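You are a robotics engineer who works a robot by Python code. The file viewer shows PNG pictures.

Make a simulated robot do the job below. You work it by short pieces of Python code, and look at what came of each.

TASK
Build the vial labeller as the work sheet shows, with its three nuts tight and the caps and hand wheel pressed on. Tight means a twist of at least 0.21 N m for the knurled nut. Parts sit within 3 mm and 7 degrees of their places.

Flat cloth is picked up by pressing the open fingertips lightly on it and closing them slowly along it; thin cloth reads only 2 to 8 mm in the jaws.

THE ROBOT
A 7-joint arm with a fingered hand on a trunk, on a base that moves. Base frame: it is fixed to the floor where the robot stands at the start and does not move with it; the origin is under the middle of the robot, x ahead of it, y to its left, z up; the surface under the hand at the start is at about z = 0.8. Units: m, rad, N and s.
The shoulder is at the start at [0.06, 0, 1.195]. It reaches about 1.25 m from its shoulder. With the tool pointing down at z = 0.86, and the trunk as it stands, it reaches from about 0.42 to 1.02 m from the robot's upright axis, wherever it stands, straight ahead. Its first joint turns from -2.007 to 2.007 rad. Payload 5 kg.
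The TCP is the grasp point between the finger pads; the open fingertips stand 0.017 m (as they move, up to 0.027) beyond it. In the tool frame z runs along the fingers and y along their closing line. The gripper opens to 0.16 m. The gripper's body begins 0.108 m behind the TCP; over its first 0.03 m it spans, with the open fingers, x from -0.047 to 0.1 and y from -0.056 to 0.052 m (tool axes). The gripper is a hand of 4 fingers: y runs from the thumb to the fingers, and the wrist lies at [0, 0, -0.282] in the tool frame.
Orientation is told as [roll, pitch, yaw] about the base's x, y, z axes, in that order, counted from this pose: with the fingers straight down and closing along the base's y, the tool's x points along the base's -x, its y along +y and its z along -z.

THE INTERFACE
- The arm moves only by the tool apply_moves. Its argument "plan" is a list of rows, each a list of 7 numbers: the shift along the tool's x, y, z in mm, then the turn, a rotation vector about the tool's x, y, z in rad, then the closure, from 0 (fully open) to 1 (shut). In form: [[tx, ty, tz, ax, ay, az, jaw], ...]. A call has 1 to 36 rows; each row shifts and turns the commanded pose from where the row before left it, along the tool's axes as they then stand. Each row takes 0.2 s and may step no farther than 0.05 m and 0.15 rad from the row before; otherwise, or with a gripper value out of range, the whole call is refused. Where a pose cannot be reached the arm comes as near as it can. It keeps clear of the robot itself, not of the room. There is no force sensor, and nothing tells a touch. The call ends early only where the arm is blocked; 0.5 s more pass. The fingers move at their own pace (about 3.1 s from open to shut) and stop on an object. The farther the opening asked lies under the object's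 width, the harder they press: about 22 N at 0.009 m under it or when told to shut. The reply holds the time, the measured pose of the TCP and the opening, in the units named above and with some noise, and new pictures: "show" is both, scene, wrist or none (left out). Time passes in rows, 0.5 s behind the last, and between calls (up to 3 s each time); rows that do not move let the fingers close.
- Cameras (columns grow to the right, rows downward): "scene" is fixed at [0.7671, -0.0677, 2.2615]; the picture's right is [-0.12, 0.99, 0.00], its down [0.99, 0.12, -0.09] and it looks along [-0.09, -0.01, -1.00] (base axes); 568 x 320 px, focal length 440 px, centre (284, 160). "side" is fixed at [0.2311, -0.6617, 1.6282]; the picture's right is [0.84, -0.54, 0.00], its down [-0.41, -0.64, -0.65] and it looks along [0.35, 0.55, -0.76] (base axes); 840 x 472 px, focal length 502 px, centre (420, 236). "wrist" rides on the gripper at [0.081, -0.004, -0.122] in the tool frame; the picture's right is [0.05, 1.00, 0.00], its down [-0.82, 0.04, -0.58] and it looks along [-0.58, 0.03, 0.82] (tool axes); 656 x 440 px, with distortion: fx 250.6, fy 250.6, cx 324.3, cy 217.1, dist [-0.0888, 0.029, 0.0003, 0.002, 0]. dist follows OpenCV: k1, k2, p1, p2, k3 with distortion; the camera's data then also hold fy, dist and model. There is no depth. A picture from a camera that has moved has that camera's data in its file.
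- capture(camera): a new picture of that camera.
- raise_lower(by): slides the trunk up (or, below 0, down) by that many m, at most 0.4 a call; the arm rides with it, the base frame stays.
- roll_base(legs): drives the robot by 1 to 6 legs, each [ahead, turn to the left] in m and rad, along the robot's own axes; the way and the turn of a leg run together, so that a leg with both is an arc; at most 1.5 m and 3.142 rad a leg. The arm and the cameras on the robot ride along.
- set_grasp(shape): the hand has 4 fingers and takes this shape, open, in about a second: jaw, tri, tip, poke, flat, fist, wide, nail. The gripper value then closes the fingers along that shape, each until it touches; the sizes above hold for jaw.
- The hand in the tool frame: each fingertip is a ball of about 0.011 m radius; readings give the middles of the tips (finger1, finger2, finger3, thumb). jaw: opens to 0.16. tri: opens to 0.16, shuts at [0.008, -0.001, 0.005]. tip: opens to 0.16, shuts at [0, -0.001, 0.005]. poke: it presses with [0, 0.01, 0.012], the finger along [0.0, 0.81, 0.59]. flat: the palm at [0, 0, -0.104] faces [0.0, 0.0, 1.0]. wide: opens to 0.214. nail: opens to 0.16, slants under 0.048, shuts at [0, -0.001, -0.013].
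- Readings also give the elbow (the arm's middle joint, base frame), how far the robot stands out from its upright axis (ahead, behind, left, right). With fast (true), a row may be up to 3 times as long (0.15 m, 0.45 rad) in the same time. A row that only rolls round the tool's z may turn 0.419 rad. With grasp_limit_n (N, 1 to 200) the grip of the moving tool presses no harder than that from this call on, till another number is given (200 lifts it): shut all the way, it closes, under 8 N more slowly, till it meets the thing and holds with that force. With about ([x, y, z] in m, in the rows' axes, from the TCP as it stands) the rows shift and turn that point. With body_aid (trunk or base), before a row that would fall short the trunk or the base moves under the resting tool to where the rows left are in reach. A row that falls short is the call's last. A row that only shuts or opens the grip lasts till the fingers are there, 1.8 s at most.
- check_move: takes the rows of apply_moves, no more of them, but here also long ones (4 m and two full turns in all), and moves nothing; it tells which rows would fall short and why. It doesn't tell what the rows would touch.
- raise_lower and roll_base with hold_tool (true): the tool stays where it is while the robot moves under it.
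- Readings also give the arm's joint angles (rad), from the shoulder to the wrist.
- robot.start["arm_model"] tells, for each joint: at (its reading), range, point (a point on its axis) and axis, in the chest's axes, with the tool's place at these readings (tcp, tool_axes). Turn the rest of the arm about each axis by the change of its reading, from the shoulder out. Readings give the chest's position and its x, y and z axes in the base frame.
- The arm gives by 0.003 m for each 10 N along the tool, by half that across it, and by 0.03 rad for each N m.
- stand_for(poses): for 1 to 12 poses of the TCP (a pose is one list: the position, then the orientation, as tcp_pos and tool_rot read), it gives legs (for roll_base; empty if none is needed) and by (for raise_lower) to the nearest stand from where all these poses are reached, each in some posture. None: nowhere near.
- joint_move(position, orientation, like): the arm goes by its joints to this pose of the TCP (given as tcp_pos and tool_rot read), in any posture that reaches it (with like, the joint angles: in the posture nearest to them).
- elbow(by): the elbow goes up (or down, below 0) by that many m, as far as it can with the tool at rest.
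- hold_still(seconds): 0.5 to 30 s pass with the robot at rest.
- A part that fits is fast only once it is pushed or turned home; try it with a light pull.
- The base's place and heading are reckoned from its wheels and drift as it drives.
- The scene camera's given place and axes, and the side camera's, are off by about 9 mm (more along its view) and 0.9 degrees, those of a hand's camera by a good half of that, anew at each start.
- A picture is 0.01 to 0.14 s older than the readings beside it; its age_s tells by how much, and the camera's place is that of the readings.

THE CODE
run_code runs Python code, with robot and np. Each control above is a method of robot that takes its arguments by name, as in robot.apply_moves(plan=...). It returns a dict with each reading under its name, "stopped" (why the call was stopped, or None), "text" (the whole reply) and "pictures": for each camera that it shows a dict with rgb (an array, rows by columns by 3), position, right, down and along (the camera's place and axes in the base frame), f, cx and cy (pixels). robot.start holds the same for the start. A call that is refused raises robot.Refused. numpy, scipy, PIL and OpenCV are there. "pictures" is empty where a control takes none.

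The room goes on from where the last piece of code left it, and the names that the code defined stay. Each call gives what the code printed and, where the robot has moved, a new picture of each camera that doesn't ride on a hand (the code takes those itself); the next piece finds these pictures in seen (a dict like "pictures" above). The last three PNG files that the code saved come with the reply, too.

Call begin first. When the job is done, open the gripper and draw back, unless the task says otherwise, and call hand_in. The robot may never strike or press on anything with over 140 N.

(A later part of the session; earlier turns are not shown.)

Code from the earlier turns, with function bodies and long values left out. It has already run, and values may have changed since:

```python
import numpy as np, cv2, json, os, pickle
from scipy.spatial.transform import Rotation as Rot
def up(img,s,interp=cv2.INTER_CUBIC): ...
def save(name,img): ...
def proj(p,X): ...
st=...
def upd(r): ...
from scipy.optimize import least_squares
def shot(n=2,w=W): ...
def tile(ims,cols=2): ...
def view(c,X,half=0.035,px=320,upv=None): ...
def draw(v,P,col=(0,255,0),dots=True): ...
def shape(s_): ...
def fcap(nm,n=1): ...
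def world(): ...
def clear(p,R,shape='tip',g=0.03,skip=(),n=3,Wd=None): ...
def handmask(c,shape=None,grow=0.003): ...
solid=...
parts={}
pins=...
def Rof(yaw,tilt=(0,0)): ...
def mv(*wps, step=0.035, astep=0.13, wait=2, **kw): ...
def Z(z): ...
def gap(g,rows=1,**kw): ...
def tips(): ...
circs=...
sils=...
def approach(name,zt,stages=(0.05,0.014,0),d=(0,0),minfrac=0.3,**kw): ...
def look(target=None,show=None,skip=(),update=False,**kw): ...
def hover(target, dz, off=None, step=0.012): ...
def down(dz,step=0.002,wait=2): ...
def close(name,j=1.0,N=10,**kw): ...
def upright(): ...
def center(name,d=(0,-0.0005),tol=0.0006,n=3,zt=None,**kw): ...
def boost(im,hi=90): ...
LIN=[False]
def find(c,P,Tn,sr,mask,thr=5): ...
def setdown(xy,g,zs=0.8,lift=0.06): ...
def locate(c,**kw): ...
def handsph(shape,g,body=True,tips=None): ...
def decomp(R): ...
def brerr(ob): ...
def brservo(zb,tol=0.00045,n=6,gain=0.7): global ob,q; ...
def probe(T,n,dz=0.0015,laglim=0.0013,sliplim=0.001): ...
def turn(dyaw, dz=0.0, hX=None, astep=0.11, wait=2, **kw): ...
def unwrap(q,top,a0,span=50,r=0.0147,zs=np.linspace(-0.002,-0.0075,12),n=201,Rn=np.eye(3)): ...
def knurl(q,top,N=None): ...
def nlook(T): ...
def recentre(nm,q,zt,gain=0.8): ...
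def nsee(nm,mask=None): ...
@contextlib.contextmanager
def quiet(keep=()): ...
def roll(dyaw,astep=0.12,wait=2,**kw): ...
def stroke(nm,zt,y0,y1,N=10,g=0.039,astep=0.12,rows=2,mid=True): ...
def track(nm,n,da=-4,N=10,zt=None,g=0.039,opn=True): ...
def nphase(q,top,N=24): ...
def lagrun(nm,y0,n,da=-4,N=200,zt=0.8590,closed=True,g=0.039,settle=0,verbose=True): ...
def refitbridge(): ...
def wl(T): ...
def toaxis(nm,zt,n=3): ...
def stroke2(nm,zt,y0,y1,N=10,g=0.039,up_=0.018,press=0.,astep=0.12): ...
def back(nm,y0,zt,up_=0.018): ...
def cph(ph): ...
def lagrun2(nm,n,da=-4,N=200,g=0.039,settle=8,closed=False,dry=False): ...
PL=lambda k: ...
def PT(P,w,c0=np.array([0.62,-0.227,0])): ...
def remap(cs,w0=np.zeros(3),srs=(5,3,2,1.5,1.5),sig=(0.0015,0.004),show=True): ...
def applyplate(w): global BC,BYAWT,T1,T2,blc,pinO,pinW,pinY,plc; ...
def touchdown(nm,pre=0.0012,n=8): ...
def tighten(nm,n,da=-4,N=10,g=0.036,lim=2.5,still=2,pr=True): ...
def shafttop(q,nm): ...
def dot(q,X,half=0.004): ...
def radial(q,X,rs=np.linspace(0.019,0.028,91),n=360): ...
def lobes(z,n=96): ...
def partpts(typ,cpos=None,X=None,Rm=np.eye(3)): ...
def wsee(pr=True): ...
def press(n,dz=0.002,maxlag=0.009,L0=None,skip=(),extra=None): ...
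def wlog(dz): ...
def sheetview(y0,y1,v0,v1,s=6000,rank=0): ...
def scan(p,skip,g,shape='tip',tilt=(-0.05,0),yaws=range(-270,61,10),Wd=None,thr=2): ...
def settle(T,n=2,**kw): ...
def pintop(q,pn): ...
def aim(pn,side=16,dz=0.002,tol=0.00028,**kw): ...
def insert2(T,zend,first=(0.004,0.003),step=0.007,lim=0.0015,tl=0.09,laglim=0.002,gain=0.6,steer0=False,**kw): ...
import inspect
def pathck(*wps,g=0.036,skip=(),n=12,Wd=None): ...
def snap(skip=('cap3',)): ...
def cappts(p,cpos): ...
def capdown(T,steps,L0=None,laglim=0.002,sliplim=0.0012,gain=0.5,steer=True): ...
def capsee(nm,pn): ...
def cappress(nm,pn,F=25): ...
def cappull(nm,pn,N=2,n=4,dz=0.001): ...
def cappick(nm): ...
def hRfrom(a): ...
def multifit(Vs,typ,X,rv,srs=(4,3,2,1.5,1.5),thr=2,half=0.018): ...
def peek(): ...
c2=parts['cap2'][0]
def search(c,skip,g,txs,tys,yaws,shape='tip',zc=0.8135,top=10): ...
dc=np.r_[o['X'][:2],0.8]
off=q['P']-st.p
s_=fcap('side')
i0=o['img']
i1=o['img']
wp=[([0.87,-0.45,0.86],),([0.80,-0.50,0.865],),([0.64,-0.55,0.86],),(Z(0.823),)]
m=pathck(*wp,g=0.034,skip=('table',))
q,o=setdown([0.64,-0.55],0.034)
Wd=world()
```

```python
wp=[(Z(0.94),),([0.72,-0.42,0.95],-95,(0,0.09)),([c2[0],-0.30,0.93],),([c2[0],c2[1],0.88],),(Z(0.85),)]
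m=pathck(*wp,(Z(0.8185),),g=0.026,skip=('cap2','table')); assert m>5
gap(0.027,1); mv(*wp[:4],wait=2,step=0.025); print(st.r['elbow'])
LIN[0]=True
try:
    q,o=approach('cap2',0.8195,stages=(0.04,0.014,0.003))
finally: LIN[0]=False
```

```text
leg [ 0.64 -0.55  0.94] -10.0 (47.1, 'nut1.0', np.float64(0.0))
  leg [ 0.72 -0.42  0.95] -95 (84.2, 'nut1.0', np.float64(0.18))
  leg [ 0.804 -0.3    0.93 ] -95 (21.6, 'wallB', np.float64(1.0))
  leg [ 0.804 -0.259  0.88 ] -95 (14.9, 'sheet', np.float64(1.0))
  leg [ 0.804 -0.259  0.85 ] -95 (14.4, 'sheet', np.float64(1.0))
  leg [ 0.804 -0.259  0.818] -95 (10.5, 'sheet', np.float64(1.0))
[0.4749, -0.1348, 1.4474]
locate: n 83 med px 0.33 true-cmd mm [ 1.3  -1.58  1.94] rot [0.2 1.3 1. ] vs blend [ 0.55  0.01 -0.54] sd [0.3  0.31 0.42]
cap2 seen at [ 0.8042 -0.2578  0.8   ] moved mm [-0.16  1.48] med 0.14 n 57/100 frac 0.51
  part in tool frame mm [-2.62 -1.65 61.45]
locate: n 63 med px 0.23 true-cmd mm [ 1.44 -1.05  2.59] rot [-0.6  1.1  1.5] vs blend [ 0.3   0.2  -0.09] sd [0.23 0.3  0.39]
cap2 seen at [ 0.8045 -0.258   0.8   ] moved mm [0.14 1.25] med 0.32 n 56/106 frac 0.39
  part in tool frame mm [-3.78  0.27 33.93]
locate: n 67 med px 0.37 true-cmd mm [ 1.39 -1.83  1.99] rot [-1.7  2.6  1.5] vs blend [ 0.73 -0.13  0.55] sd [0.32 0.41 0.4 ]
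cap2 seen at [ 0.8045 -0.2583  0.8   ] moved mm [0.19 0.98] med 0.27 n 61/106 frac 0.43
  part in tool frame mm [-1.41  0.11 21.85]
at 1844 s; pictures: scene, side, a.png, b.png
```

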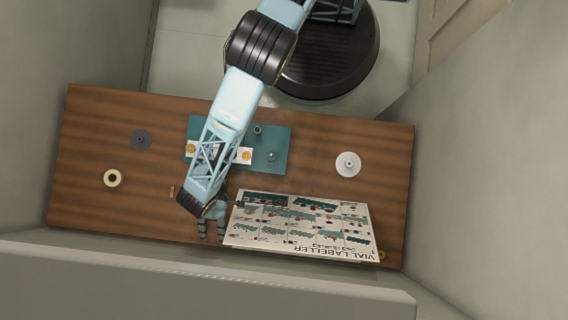

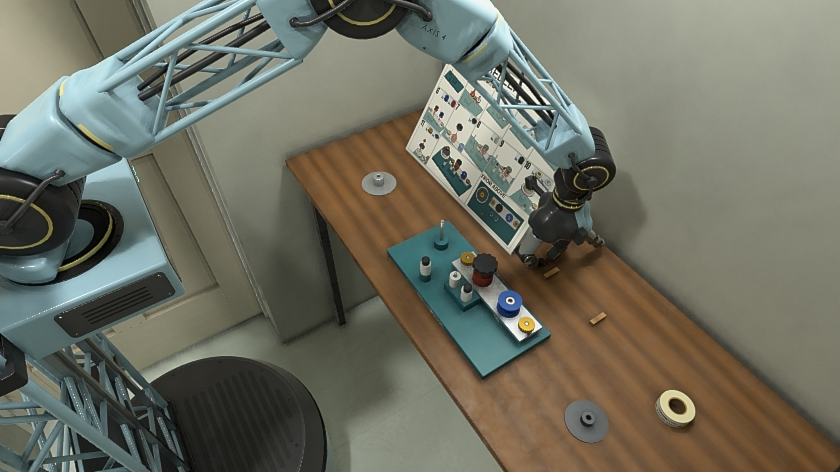

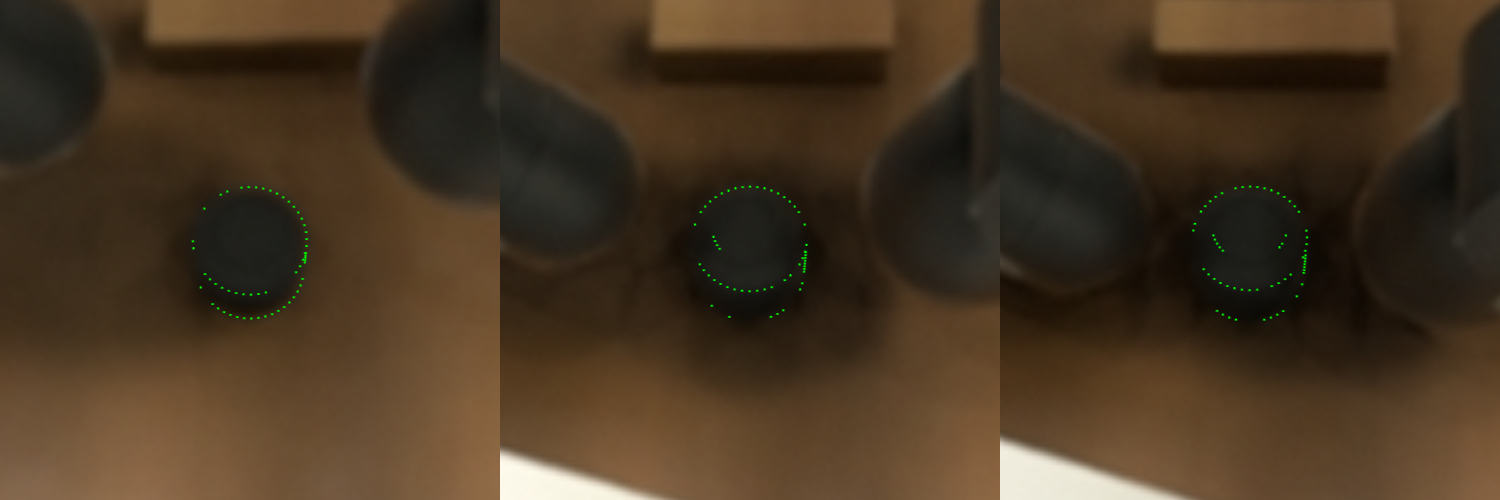

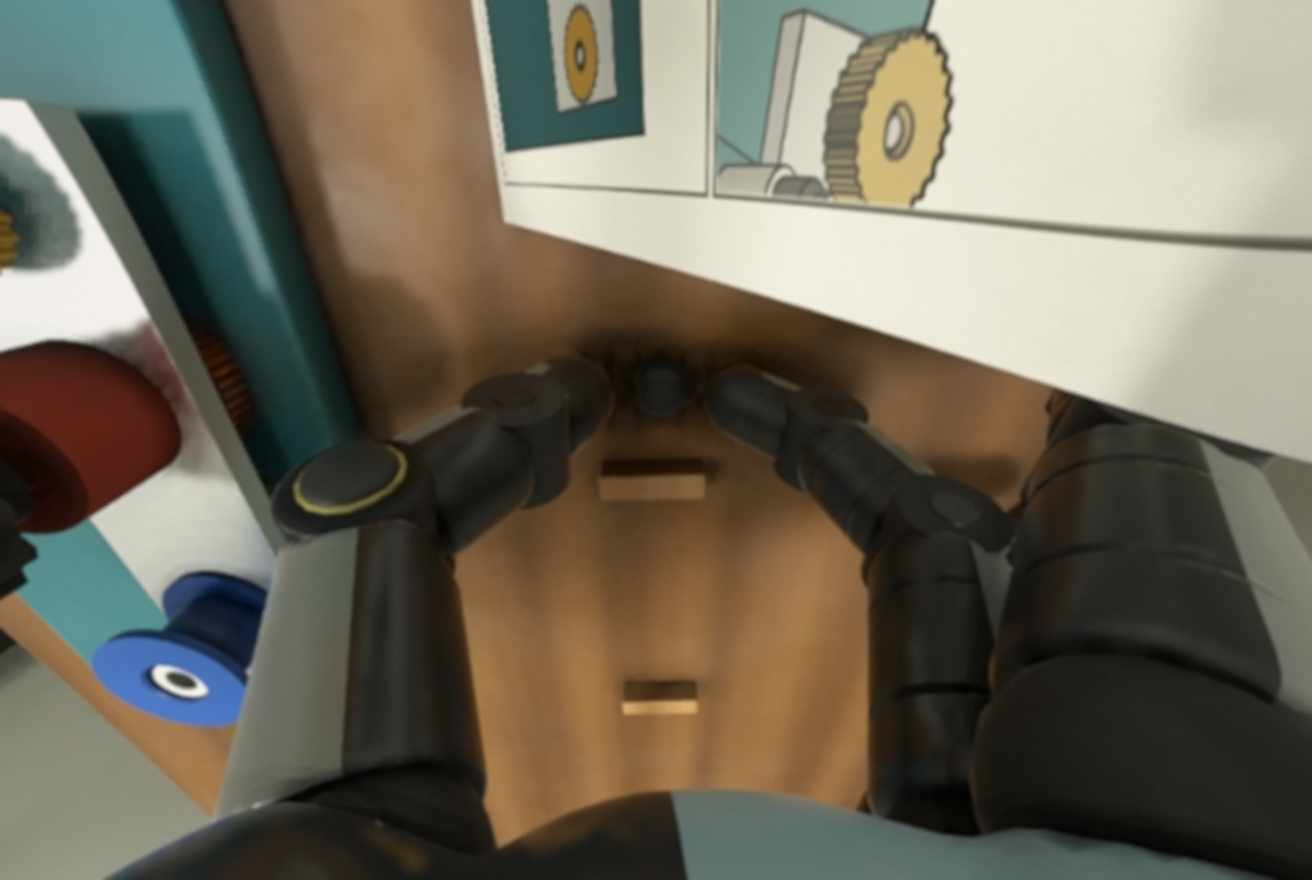

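```python
def cappick(nm,zt=0.8178):
    LIN[0]=True
    try:
        q,o=center(nm,d=(0.0001,-0.0005),zt=zt,n=5); print(tips())
        if q['P'][2]>zt+0.0004: down(q['P'][2]-zt,wait=3); q,o=center(nm,n=1)
        q,o=close(nm,1.0,5); i0=o['img']
    finally: LIN[0]=False
    print('hX',st.hX*1e3,'tcp',q['P'][2])
    mv((st.p+[0,0,0.008],None,None,0.004),(st.p+[0,0,0.03],None,None,0.01),wait=3); print(st.r['finger_gap'],tips())
    q,o=look(sig=(0.001,0.001,0.00015,0.03,0.03)); save('a.png',tile([i0,o['img']],2)); return q,o
q,o=cappick('cap2'); print(o['tR'][:,2],st.hR[:,2])
```

```text
locate: n 63 med px 0.24 true-cmd mm [ 1.37 -1.82  1.96] rot [-1.4  2.4  1.4] vs blend [ 0.71 -0.12  0.52] sd [0.32 0.41 0.4 ]
cap2 seen at [ 0.8046 -0.2583  0.8   ] moved mm [0.02 0.03] med 0.34 n 64/106 frac 0.45
  part off the pinch (tool mm) [-0.37  0.61  4.05] tcp z 0.8219
locate: n 63 med px 0.32 true-cmd mm [ 1.65 -1.98  2.49] rot [-0.9  1.   0.7] vs blend [0.23 0.02 0.48] sd [0.32 0.4  0.39]
cap2 seen at [ 0.8045 -0.2584  0.8   ] moved mm [-0.02 -0.15] med 0.29 n 52/106 frac 0.37
  part off the pinch (tool mm) [-0.17 -0.19  1.33] tcp z 0.8191
locate: n 74 med px 0.40 true-cmd mm [ 1.3  -1.81  3.12] rot [-1.4  3.   1.8] vs blend [ 0.84 -0.03  0.72] sd [0.32 0.41 0.39]
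cap2 seen at [ 0.8048 -0.2582  0.8   ] moved mm [0.22 0.04] med 0.39 n 72/106 frac 0.52
  part off the pinch (tool mm) [-0.01  0.56  0.9 ] tcp z 0.8187
[[30.0, 118.8, -10.3], [-0.2, 23.9, 6.3], [-29.5, 122.2, -13.0], [-0.2, -26.3, 4.3]]
locate: n 71 med px 0.34 true-cmd mm [ 1.2  -1.6   4.17] rot [-2.6  4.5  1.2] vs blend [ 0.78 -0.04  1.03] sd [0.32 0.41 0.39]
cap2 seen at [ 0.8048 -0.2582  0.8   ] moved mm [0.25 0.11] med 0.31 n 61/106 frac 0.45
  part off the pinch (tool mm) [0.04 0.71 0.  ] tcp z 0.8188
gap 0.0087 [[29.8, 111.4, -4.3], [-0.6, 15.1, 6.6], [-30.5, 110.4, -3.0], [-0.1, -17.7, 5.3]]
locate: n 66 med px 0.42 true-cmd mm [-1.22 -1.89  2.94] rot [1.7 3.4 0.7] vs blend [-1.22 -0.55 -0.13] sd [0.31 0.38 0.37]
cap2 seen at [ 0.8016 -0.258   0.8   ] moved mm [-2.91  0.23] med 0.26 n 27/108 frac 0.18
  part in tool [-0.79 -0.53 17.62]
hX [-0.7948 -0.5256 17.6172] tcp 0.8176192619787606
0.0077 [[29.6, 108.1, -2.1], [0.4, 15.9, 7.5], [-29.8, 107.7, -1.5], [0.0, -17.0, 5.0]]
locate: n 89 med px 0.32 true-cmd mm [ 0.39 -2.    2.2 ] rot [-0.8  0.9  0.9] vs blend [-0.52 -0.2  -0.46] sd [0.24 0.3  0.39]
held: bottom in tool mm [-0.7  -0.16 17.65] axis(world) [0.005 0.045] sd [ 0.17  0.11  0.15 11.5  17.33] med 0.26 frac 0.40
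[ 0.1341 -0.     -0.991 ] [ 0.0913 -0.0035 -0.9958]
at 1850 s; pictures: scene, side, a.png
```

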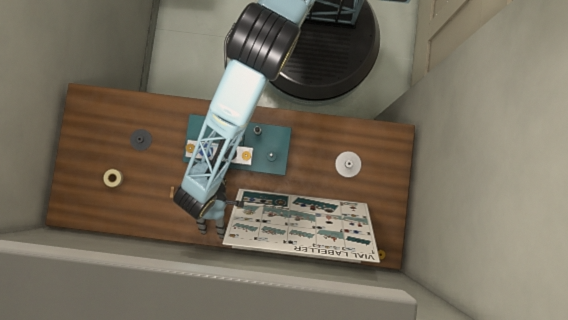

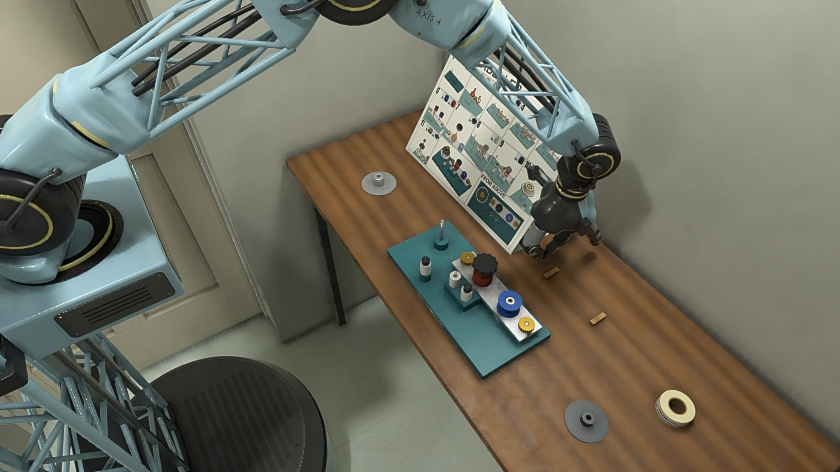

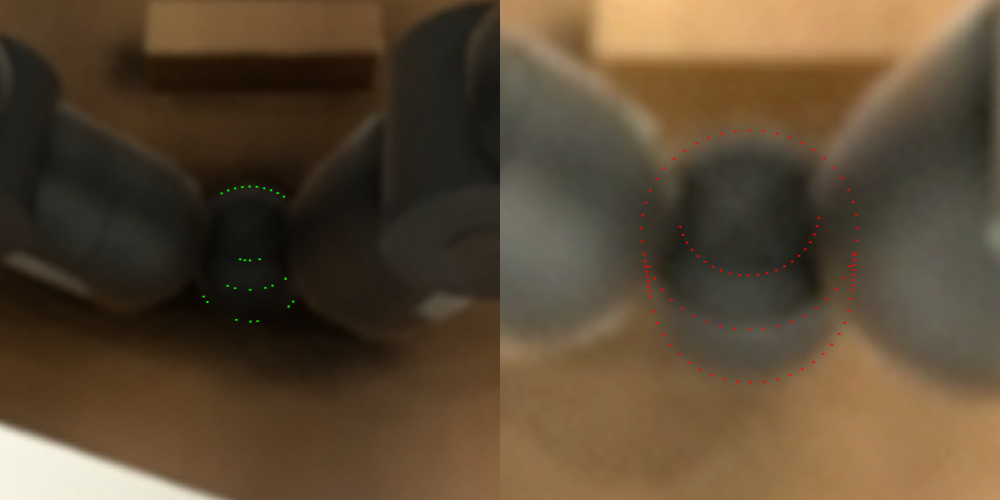

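```python
wp=[([0.79,-0.31,0.87],),([0.76,-0.33,0.90],)]
m=pathck(*wp,g=0.016); assert m>5
mv(*wp,wait=3,step=0.015); ims=[]; A=[]
for i in range(2):
    with quiet(('held',)): q,o=look(sig=(0.001,0.001,0.00015,0.05,0.05))
    ims.append(o['img']); print(st.r['finger_gap'],tips()[1],tips()[3],o['tR'][:,2]); A.append(o['tR'][:,2])
    if i<1: upd(robot.hold_still(seconds=2))
save('a.png',tile(ims,2))
```

```text
leg [ 0.79 -0.31  0.87] -95.0 (11.6, 'sheet', np.float64(0.0))
  leg [ 0.76 -0.33  0.9 ] -95.0 (36.0, 'wallB', np.float64(0.0))
held: bottom in tool mm [-0.96 -0.1  17.61] axis(world) [-0.04   0.062] sd [ 0.15  0.11  0.15 12.13 16.57] med 0.20 frac 0.46
0.009 [-0.3, 14.6, 5.7] [0.4, -17.5, 5.4] [ 0.1453 -0.0469 -0.9883]
held: bottom in tool mm [-0.94 -0.1  17.62] axis(world) [-0.03   0.054] sd [ 0.19  0.11  0.15 11.95 19.67] med 0.17 frac 0.44
0.009 [-0.3, 14.6, 5.7] [0.4, -17.5, 5.4] [ 0.138  -0.0357 -0.9898]
at 1855 s; pictures: scene, side, a.png
```

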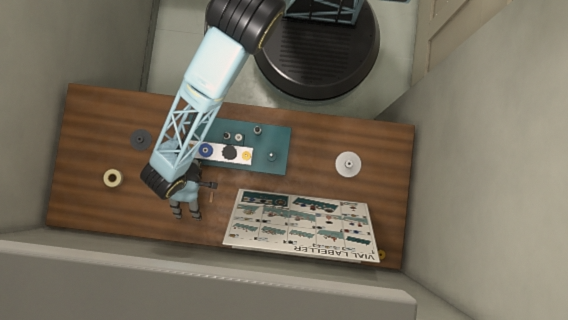

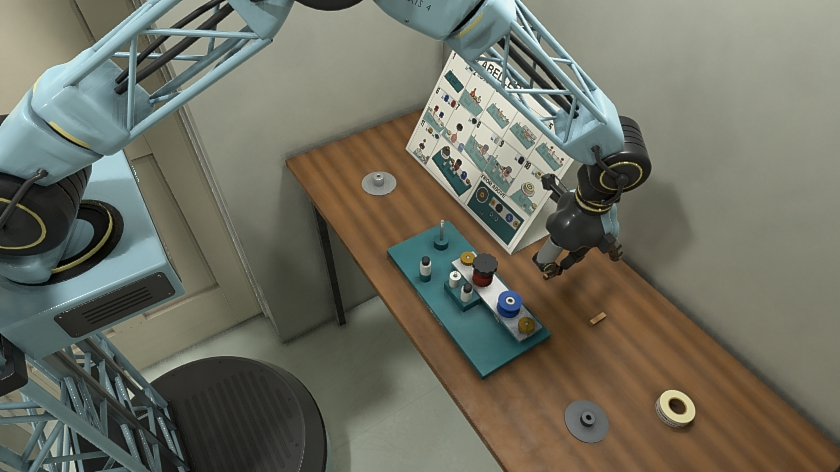

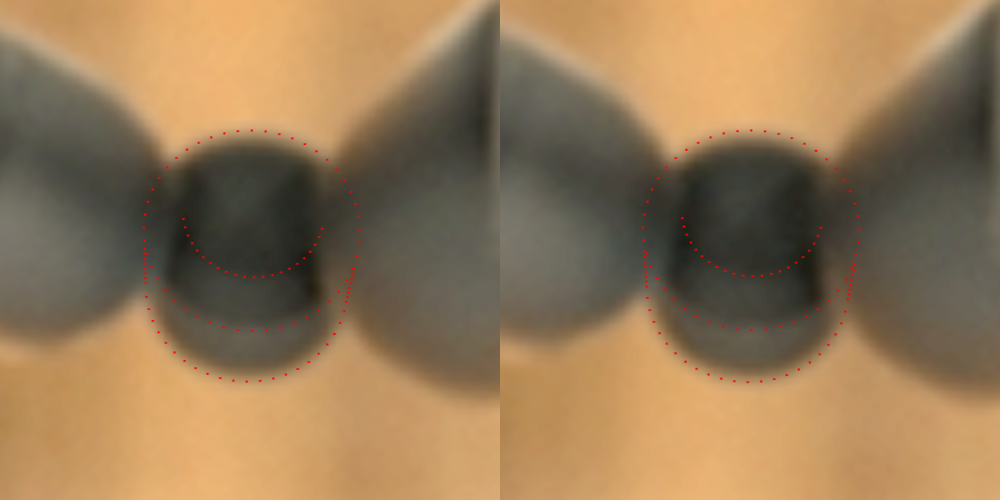

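```python
a=np.array([0.105,-0.015,-1.]); a/=np.linalg.norm(a); st.hR=hRfrom(a); st.hX=np.array([-0.0008,-0.0003,0.0176]); print(upright())
pB=pins['pinB'][0]
wp=[(Z(0.95),),([0.64,-0.28,0.955],-55,upright()),([pB[0],pB[1],0.94],),(Z(0.92),)]
m=pathck(*wp,g=0.016); assert m>5
print(clear(np.r_[pB[:2],0.883],Rof(np.radians(-55),upright()),'tip',0.016,('pinB','rol3'),3))
mv(*wp,wait=2,step=0.025); T=pB.copy(); hover(T,0.022)
with quiet(('held',)): q,o=look(T,sig=(0.001,0.001,0.00015,0.05,0.05))
print(st.r['finger_gap'],o['tR'][:,2]); SG=(0.001,0.001,0.00015,0.01,0.01)
T,q,o=aim('pinB',side=10,sig=SG); print(o['R'][:,2])
```

```text
[0.0149 0.1042]
  leg [ 0.76 -0.33  0.95] -95.0 (58.3, 'blue.0', np.float64(0.0))
  leg [ 0.64  -0.28   0.955] -55 (35.8, 'sheet', np.float64(0.45))
  leg [ 0.603 -0.226  0.94 ] -55 (35.8, 'wheel.1', np.float64(0.82))
  leg [ 0.603 -0.226  0.92 ] -55 (22.3, 'wheel.1', np.float64(1.0))
[(9.2, 'wheel.1'), (11.2, 'cap3.0'), (12.8, 'rol2.0')]
held: bottom in tool mm [-2.86 -0.41 17.36] axis(world) [-0.019  0.031] sd [ 0.57  0.53  0.15 37.67 39.92] med 0.37 frac 0.06
0.0 [ 0.1438 -0.0128 -0.9895]
pinB top off mm [-0.5  -0.55] n 19 / 40 med 0.34
  >> bottom - target mm [-1.43  1.88  8.56]
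  >> bottom - target mm [-1.53  0.06  3.97]
  >> bottom - target mm [-1.01 -0.22  2.81]
  >> bottom - target mm [0.92 0.42 1.8 ]
  >> bottom - target mm [0.92 0.52 1.79]
  >> bottom - target mm [-0.39 -0.07  1.89]
  >> bottom - target mm [-0.99 -0.35  1.93]
  >> bottom - target mm [0.89 0.37 2.84]
  >> bottom - target mm [-0.52 -0.54  1.33]
[ 0.0046 -0.0038  1.    ]
at 1869 s; pictures: scene, side, b.png
```

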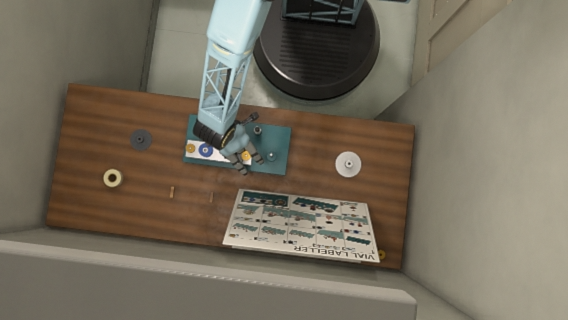

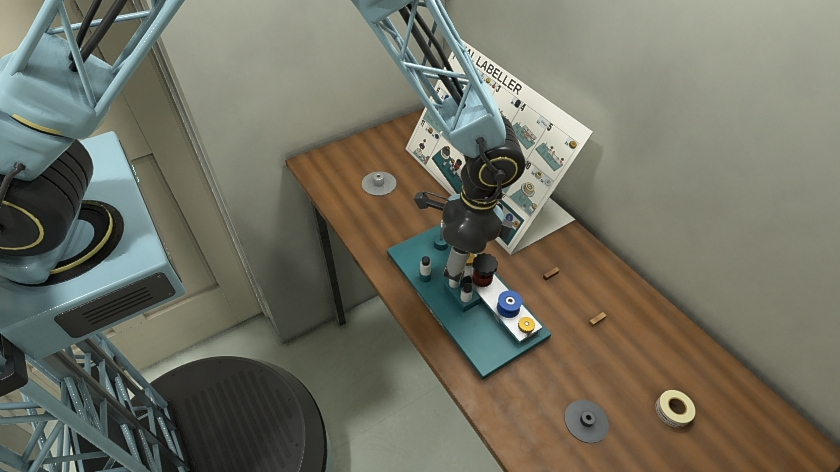

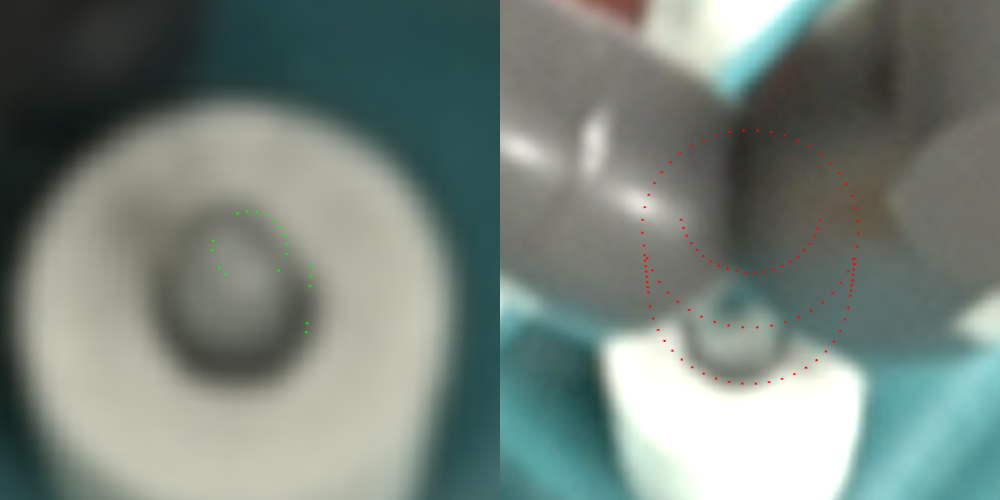

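```python
st.held=None
mv((Z(0.95),None,(0,0),0.015),wait=1); gap(0.10,2)
c=shot(3); q=locate(c); save('a.png',up(q['rgb'],2)); VL=[q]
v=view(q,[0.615,-0.235,0.84],0.06,900,upv=-q['R'][:,2]); save('b.png',boost(v['rgb'],170))
```

```text
locate: n 587 med px 0.28 true-cmd mm [ 1.82 -1.82  3.58] rot [-1.4  1.7 -1.2] vs blend [1.02 0.17 1.28] sd [0.15 0.13 0.15]
at 1872 s; pictures: scene, side, a.png, b.png
```

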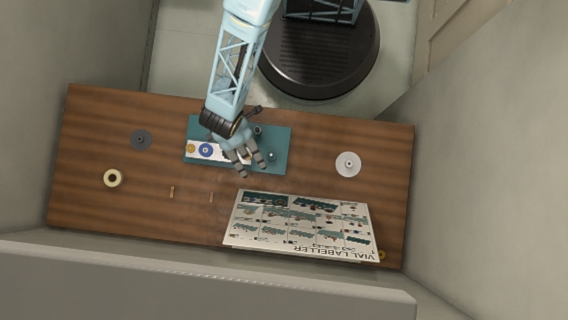

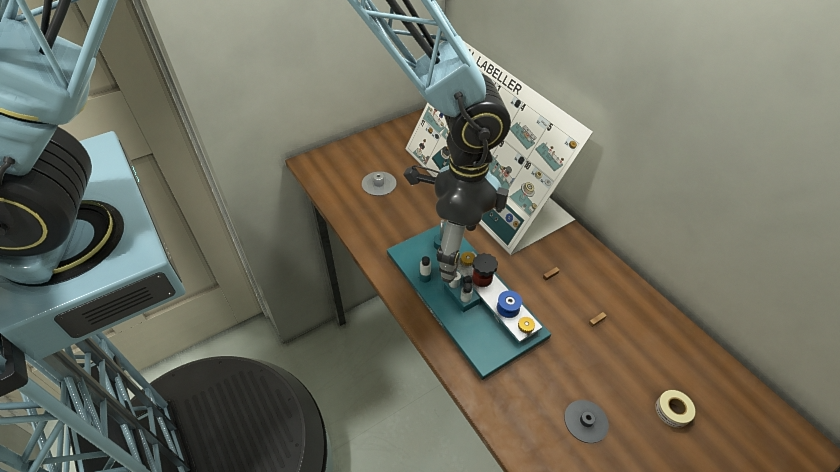

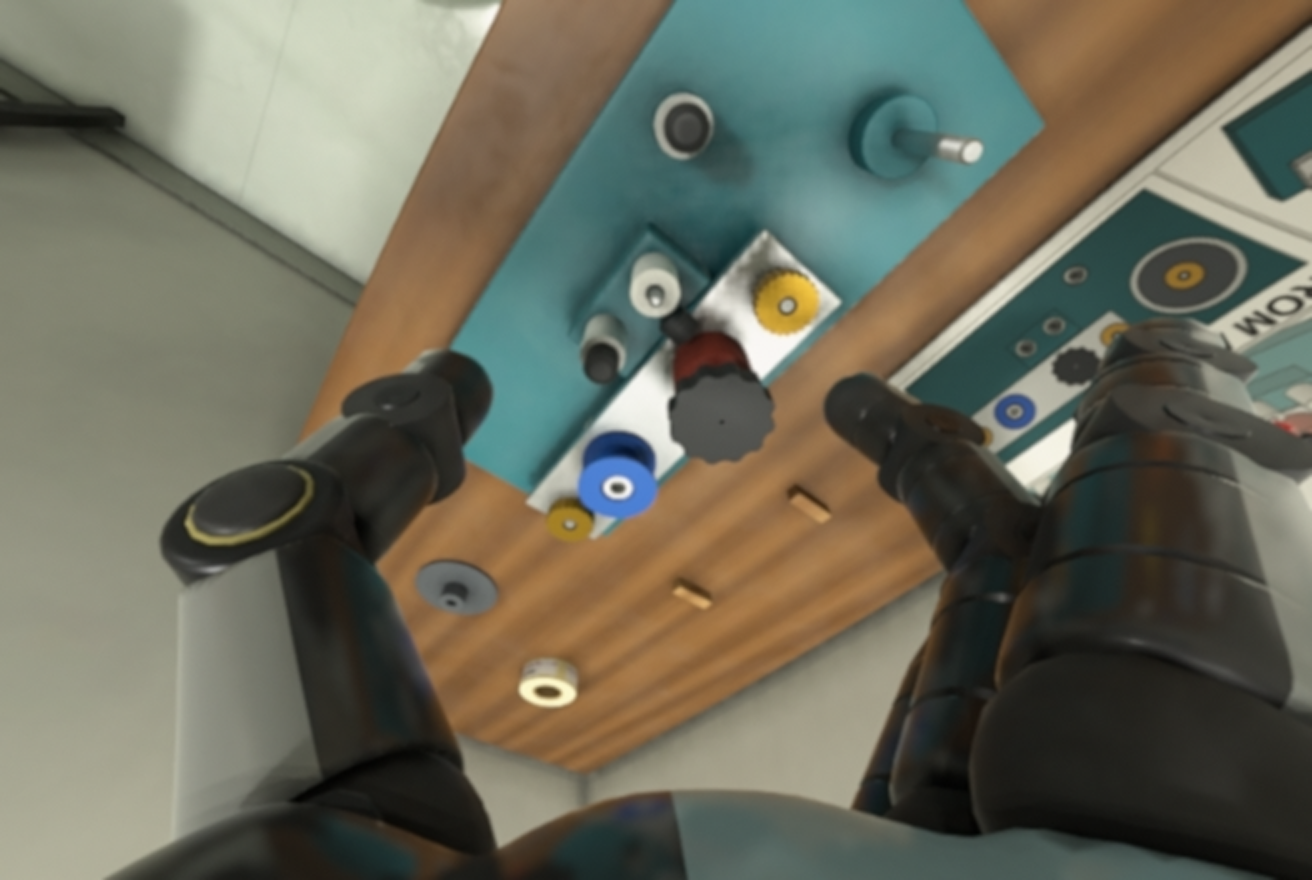

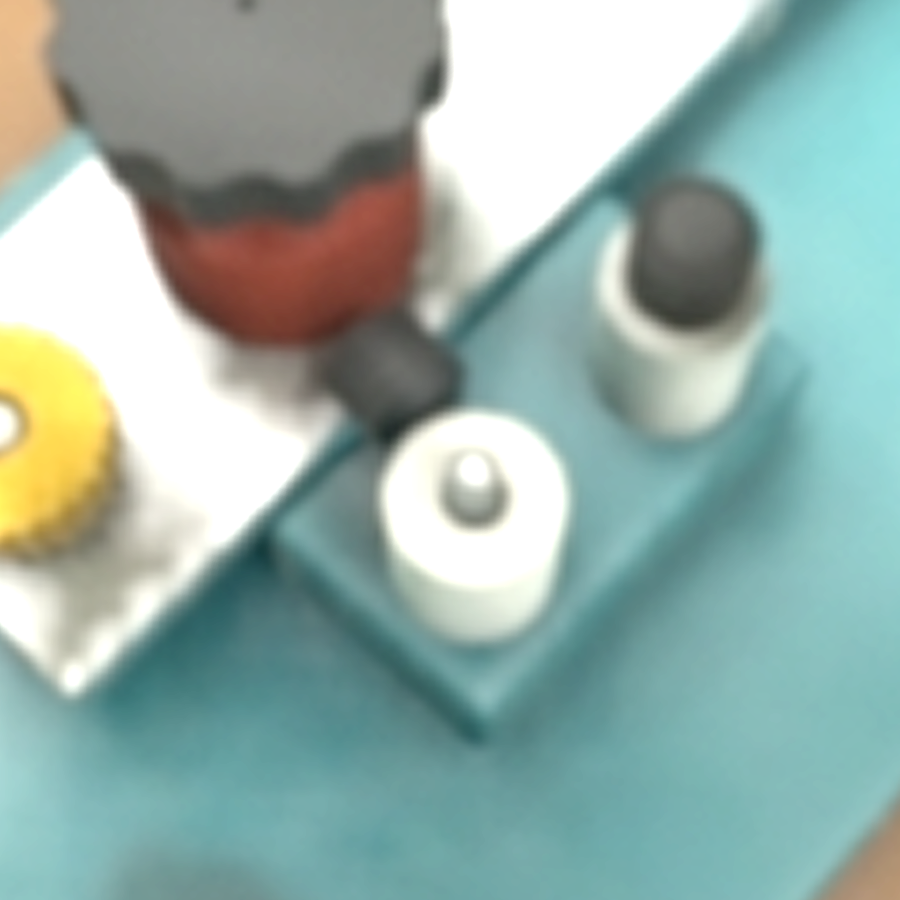

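```python
Xc=np.array([0.626,-0.234,0.846]); gap(0.12,2)
def lookfrom(campos,yaw,zt=0.925):
    R_=Rof(np.radians(yaw),(0,0)); p=np.r_[campos,0]-R_@[0.081,-0.004,0]; p[2]=zt; return p
VL=[]
for cp,yw in (([0.618,-0.236],-55),([0.615,-0.19],-75),([0.57,-0.243],0)):
    p_=lookfrom(cp,yw,0.93); m=pathck((Z(0.94),),(np.r_[p_[:2],0.94],yw),(p_,),g=0.12); assert m>5
    mv((Z(0.94),),(np.r_[p_[:2],0.94],yw),(p_,),wait=3)
    with quiet(): q=locate(shot(4))
    VL.append(q)
save('a.png',tile([boost(view(q,Xc,0.028,700,upv=np.array([1.,0,0]))['rgb'],150) for q in VL],3))
```

```text
leg [ 0.604 -0.226  0.94 ] -55.0 (40.8, 'post', np.float64(1.0))
  leg [ 0.668 -0.3    0.94 ] -55 (35.6, 'wheel.1', np.float64(0.45))
  leg [ 0.668 -0.3    0.93 ] -55 (46.2, 'wheel.1', np.float64(1.0))
  leg [ 0.668 -0.3    0.94 ] -55.0 (46.2, 'wheel.1', np.float64(0.0))
  leg [ 0.64  -0.267  0.94 ] -75 (39.8, 'wheel.1', np.float64(1.0))
  leg [ 0.64  -0.267  0.93 ] -75 (31.9, 'wheel.1', np.float64(1.0))
  leg [ 0.64  -0.267  0.94 ] -75.0 (31.9, 'wheel.1', np.float64(0.0))
  leg [ 0.651 -0.239  0.94 ] 0 (37.9, 'post', np.float64(0.82))
  leg [ 0.651 -0.239  0.93 ] 0 (35.5, 'post', np.float64(1.0))
at 1880 s; pictures: scene, side
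```

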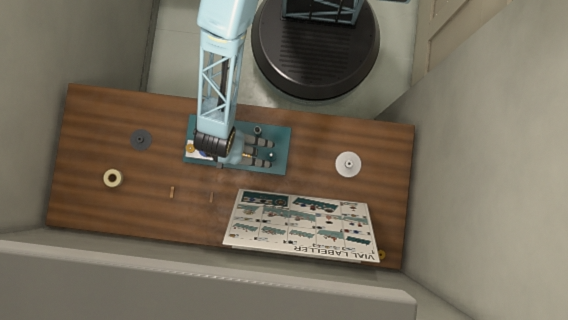

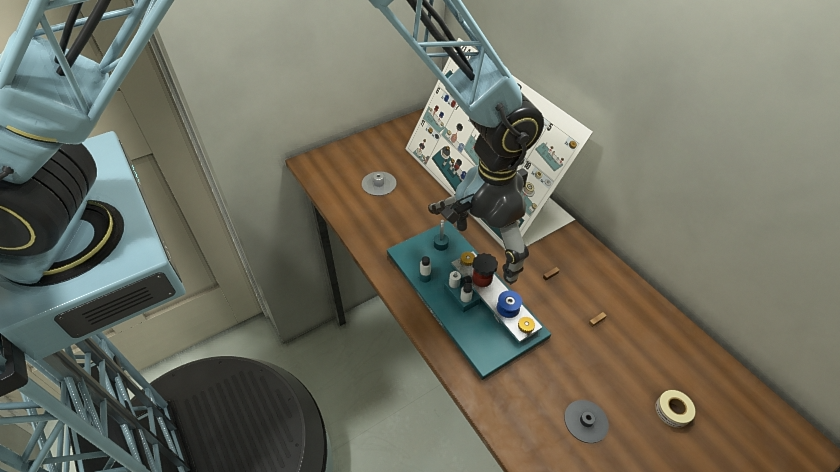

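```python
ims=[boost(view(q,Xc,0.028,500,upv=np.array([1.,0,0]))['rgb'],150) for q in VL]
save('a.png',tile(ims,3)); print([np.round(q['position'],3) for q in VL])
```

```text
[array([ 0.619, -0.244,  1.055]), array([ 0.614, -0.197,  1.056]), array([ 0.577, -0.248,  1.055])]
at 1880 s; pictures: a.png
```

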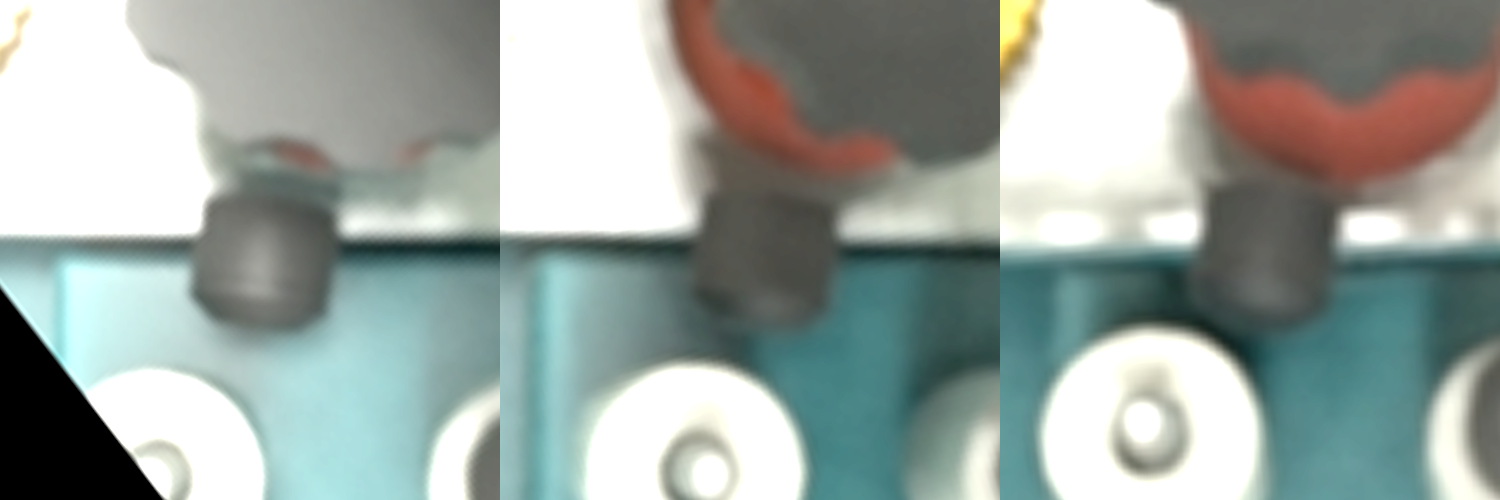

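```python
def multifit2(Vs,typ,X,R0,srs=(4,3,2,1.5,1.5),thr=2,half=0.02,upv=None,zfix=None):
    z=np.r_[X,0,0]; LIN[0]=True
    RM=lambda z:R0@Rot.from_rotvec([z[3],z[4],0]).as_matrix()
    try:
        for sr in srs:
            Rm=RM(z); E=[]
            for q in Vs:
                P,Tn=partpts(typ,q['position'],z[:3],Rm); e,n,ok=find(q,z[:3]+P@Rm.T,Tn@Rm.T,sr,handmask(q),thr=thr); E.append((P[ok],e[ok],n[ok]))
            def res(z):
                Rm=RM(z); r=np.concatenate([((proj(q,z[:3]+P@Rm.T)-e)*n).sum(1)/0.4 for q,(P,e,n) in zip(Vs,E)])
                return r if zfix is None else np.r_[r,[(z[2]-zfix)/0.0003]*5,[Rm[2,2]/0.02]*5]
            z=least_squares(res,z,x_scale=[1e-3]*3+[0.05]*2,loss='soft_l1').x
    finally: LIN[0]=False
    Rm=RM(z); ims=[]
    for q in Vs:
        v=view(q,z[:3]+Rm@[0,0,0.007],half,500,upv=np.array([1.,0,0]) if upv is None else upv); v['rgb']=boost(v['rgb'],150); P,_=partpts(typ,q['position'],z[:3],Rm); draw(v,z[:3]+P@Rm.T,(255,0,0)); ims.append(v['rgb'])
    return z[:3],Rm,ims
def Rax(a):
    a=np.array(a,float); a/=np.linalg.norm(a); x=np.cross([0,0,1.],a); x/=np.linalg.norm(x); return np.c_[x,np.cross(a,x),a]
circs['capL']=[(0.0078,0.0)]; sils['capL']=[(0.0078,0.0005,0.0115)]; solid['capL']=solid['cap']; circs['capL']+=[(0.005,0.0151)]
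XL,RL,ims=multifit2(VL,'capL',[0.6325,-0.2365,0.8468],Rax([-0.99,0.12,0]),zfix=0.8468); print(XL,RL[:,2]); save('a.png',tile(ims,3))
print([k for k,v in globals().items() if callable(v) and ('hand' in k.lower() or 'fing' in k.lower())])
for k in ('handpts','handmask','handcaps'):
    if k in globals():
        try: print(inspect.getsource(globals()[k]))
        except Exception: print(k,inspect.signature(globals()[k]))
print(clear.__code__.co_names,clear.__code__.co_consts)
```

```text
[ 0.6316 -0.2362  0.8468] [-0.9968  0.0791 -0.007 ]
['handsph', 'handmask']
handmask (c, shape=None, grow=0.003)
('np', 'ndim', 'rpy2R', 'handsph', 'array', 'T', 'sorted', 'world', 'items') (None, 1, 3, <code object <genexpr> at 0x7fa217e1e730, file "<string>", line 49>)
at 1880 s; pictures: a.png
```

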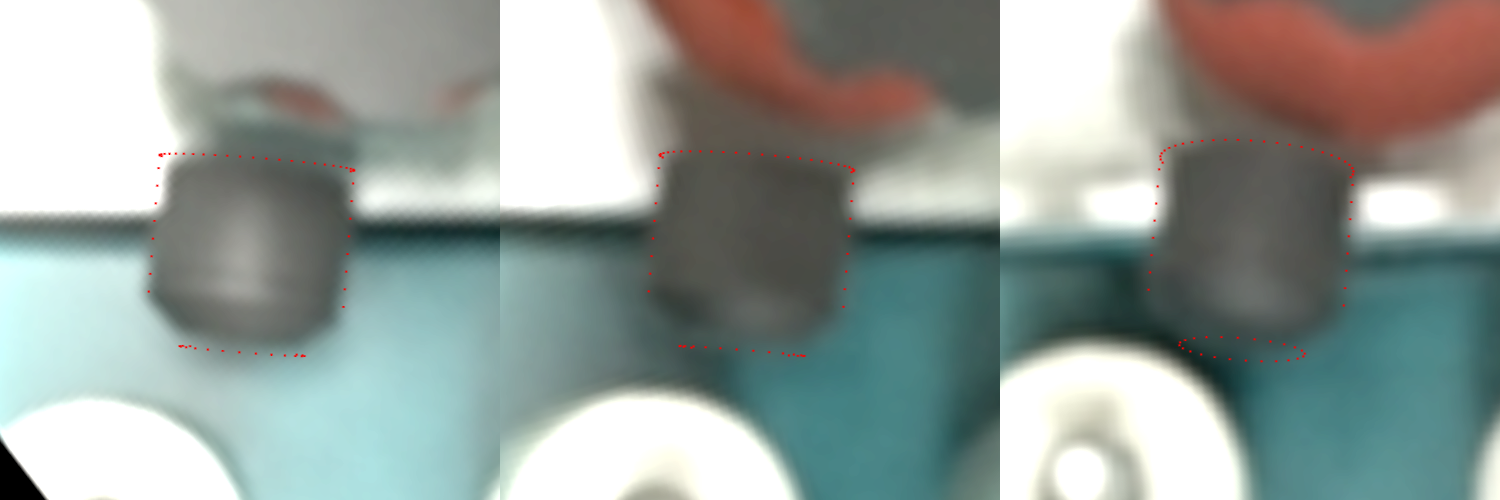

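```python
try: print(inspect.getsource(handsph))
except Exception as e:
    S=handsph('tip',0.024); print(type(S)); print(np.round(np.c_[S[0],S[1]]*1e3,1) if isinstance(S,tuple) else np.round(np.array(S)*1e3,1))
mv((Z(1.0),),([0.55,-0.42,1.08],-35),wait=2)
gap(0.024,2,grasp_limit_n=5); print('tip',tips()); s1=fcap('side',2); c1_=shot(2); 
shape('nail'); ims=[]; ims2=[]
for g in (0.06,0.048,0.036,0.026,0.016):
    gap(g,2); print(g,st.r['finger_gap'],tips())
    if g in (0.048,0.026,0.016):
        s_=fcap('side',2); ims.append(view(s_,st.p+[0,0,0.03],0.10,500)['rgb']); ims2.append(cv2.resize(shot(2)['rgb'][100:350,200:450],(500,500),interpolation=cv2.INTER_CUBIC))
save('a.png',tile([view(s1,st.p+[0,0,0.03],0.10,500)['rgb']]+ims,2)); save('b.png',tile([cv2.resize(c1_['rgb'][100:350,200:450],(500,500),interpolation=cv2.INTER_CUBIC)]+ims2,2))
```

```text
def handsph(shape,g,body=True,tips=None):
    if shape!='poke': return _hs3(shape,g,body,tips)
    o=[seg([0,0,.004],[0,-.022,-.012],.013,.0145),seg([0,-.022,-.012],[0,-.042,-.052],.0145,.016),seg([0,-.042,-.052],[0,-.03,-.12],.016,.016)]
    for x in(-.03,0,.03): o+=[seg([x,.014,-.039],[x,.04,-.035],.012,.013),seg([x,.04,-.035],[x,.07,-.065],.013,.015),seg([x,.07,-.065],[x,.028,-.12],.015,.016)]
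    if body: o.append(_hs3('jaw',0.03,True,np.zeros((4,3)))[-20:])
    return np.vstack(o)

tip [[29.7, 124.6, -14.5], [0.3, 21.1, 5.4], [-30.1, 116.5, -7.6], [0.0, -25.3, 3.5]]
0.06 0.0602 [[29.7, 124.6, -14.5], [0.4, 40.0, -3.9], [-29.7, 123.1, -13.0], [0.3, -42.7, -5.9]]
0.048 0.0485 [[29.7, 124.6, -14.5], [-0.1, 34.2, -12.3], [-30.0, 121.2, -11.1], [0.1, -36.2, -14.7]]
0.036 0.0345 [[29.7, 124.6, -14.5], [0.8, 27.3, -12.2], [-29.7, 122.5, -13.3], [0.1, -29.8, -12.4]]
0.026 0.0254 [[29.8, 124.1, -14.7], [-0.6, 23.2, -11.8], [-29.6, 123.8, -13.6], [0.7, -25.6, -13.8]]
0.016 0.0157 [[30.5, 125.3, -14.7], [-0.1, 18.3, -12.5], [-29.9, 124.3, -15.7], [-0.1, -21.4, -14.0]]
at 1894 s; pictures: scene, side, a.png, b.png
```

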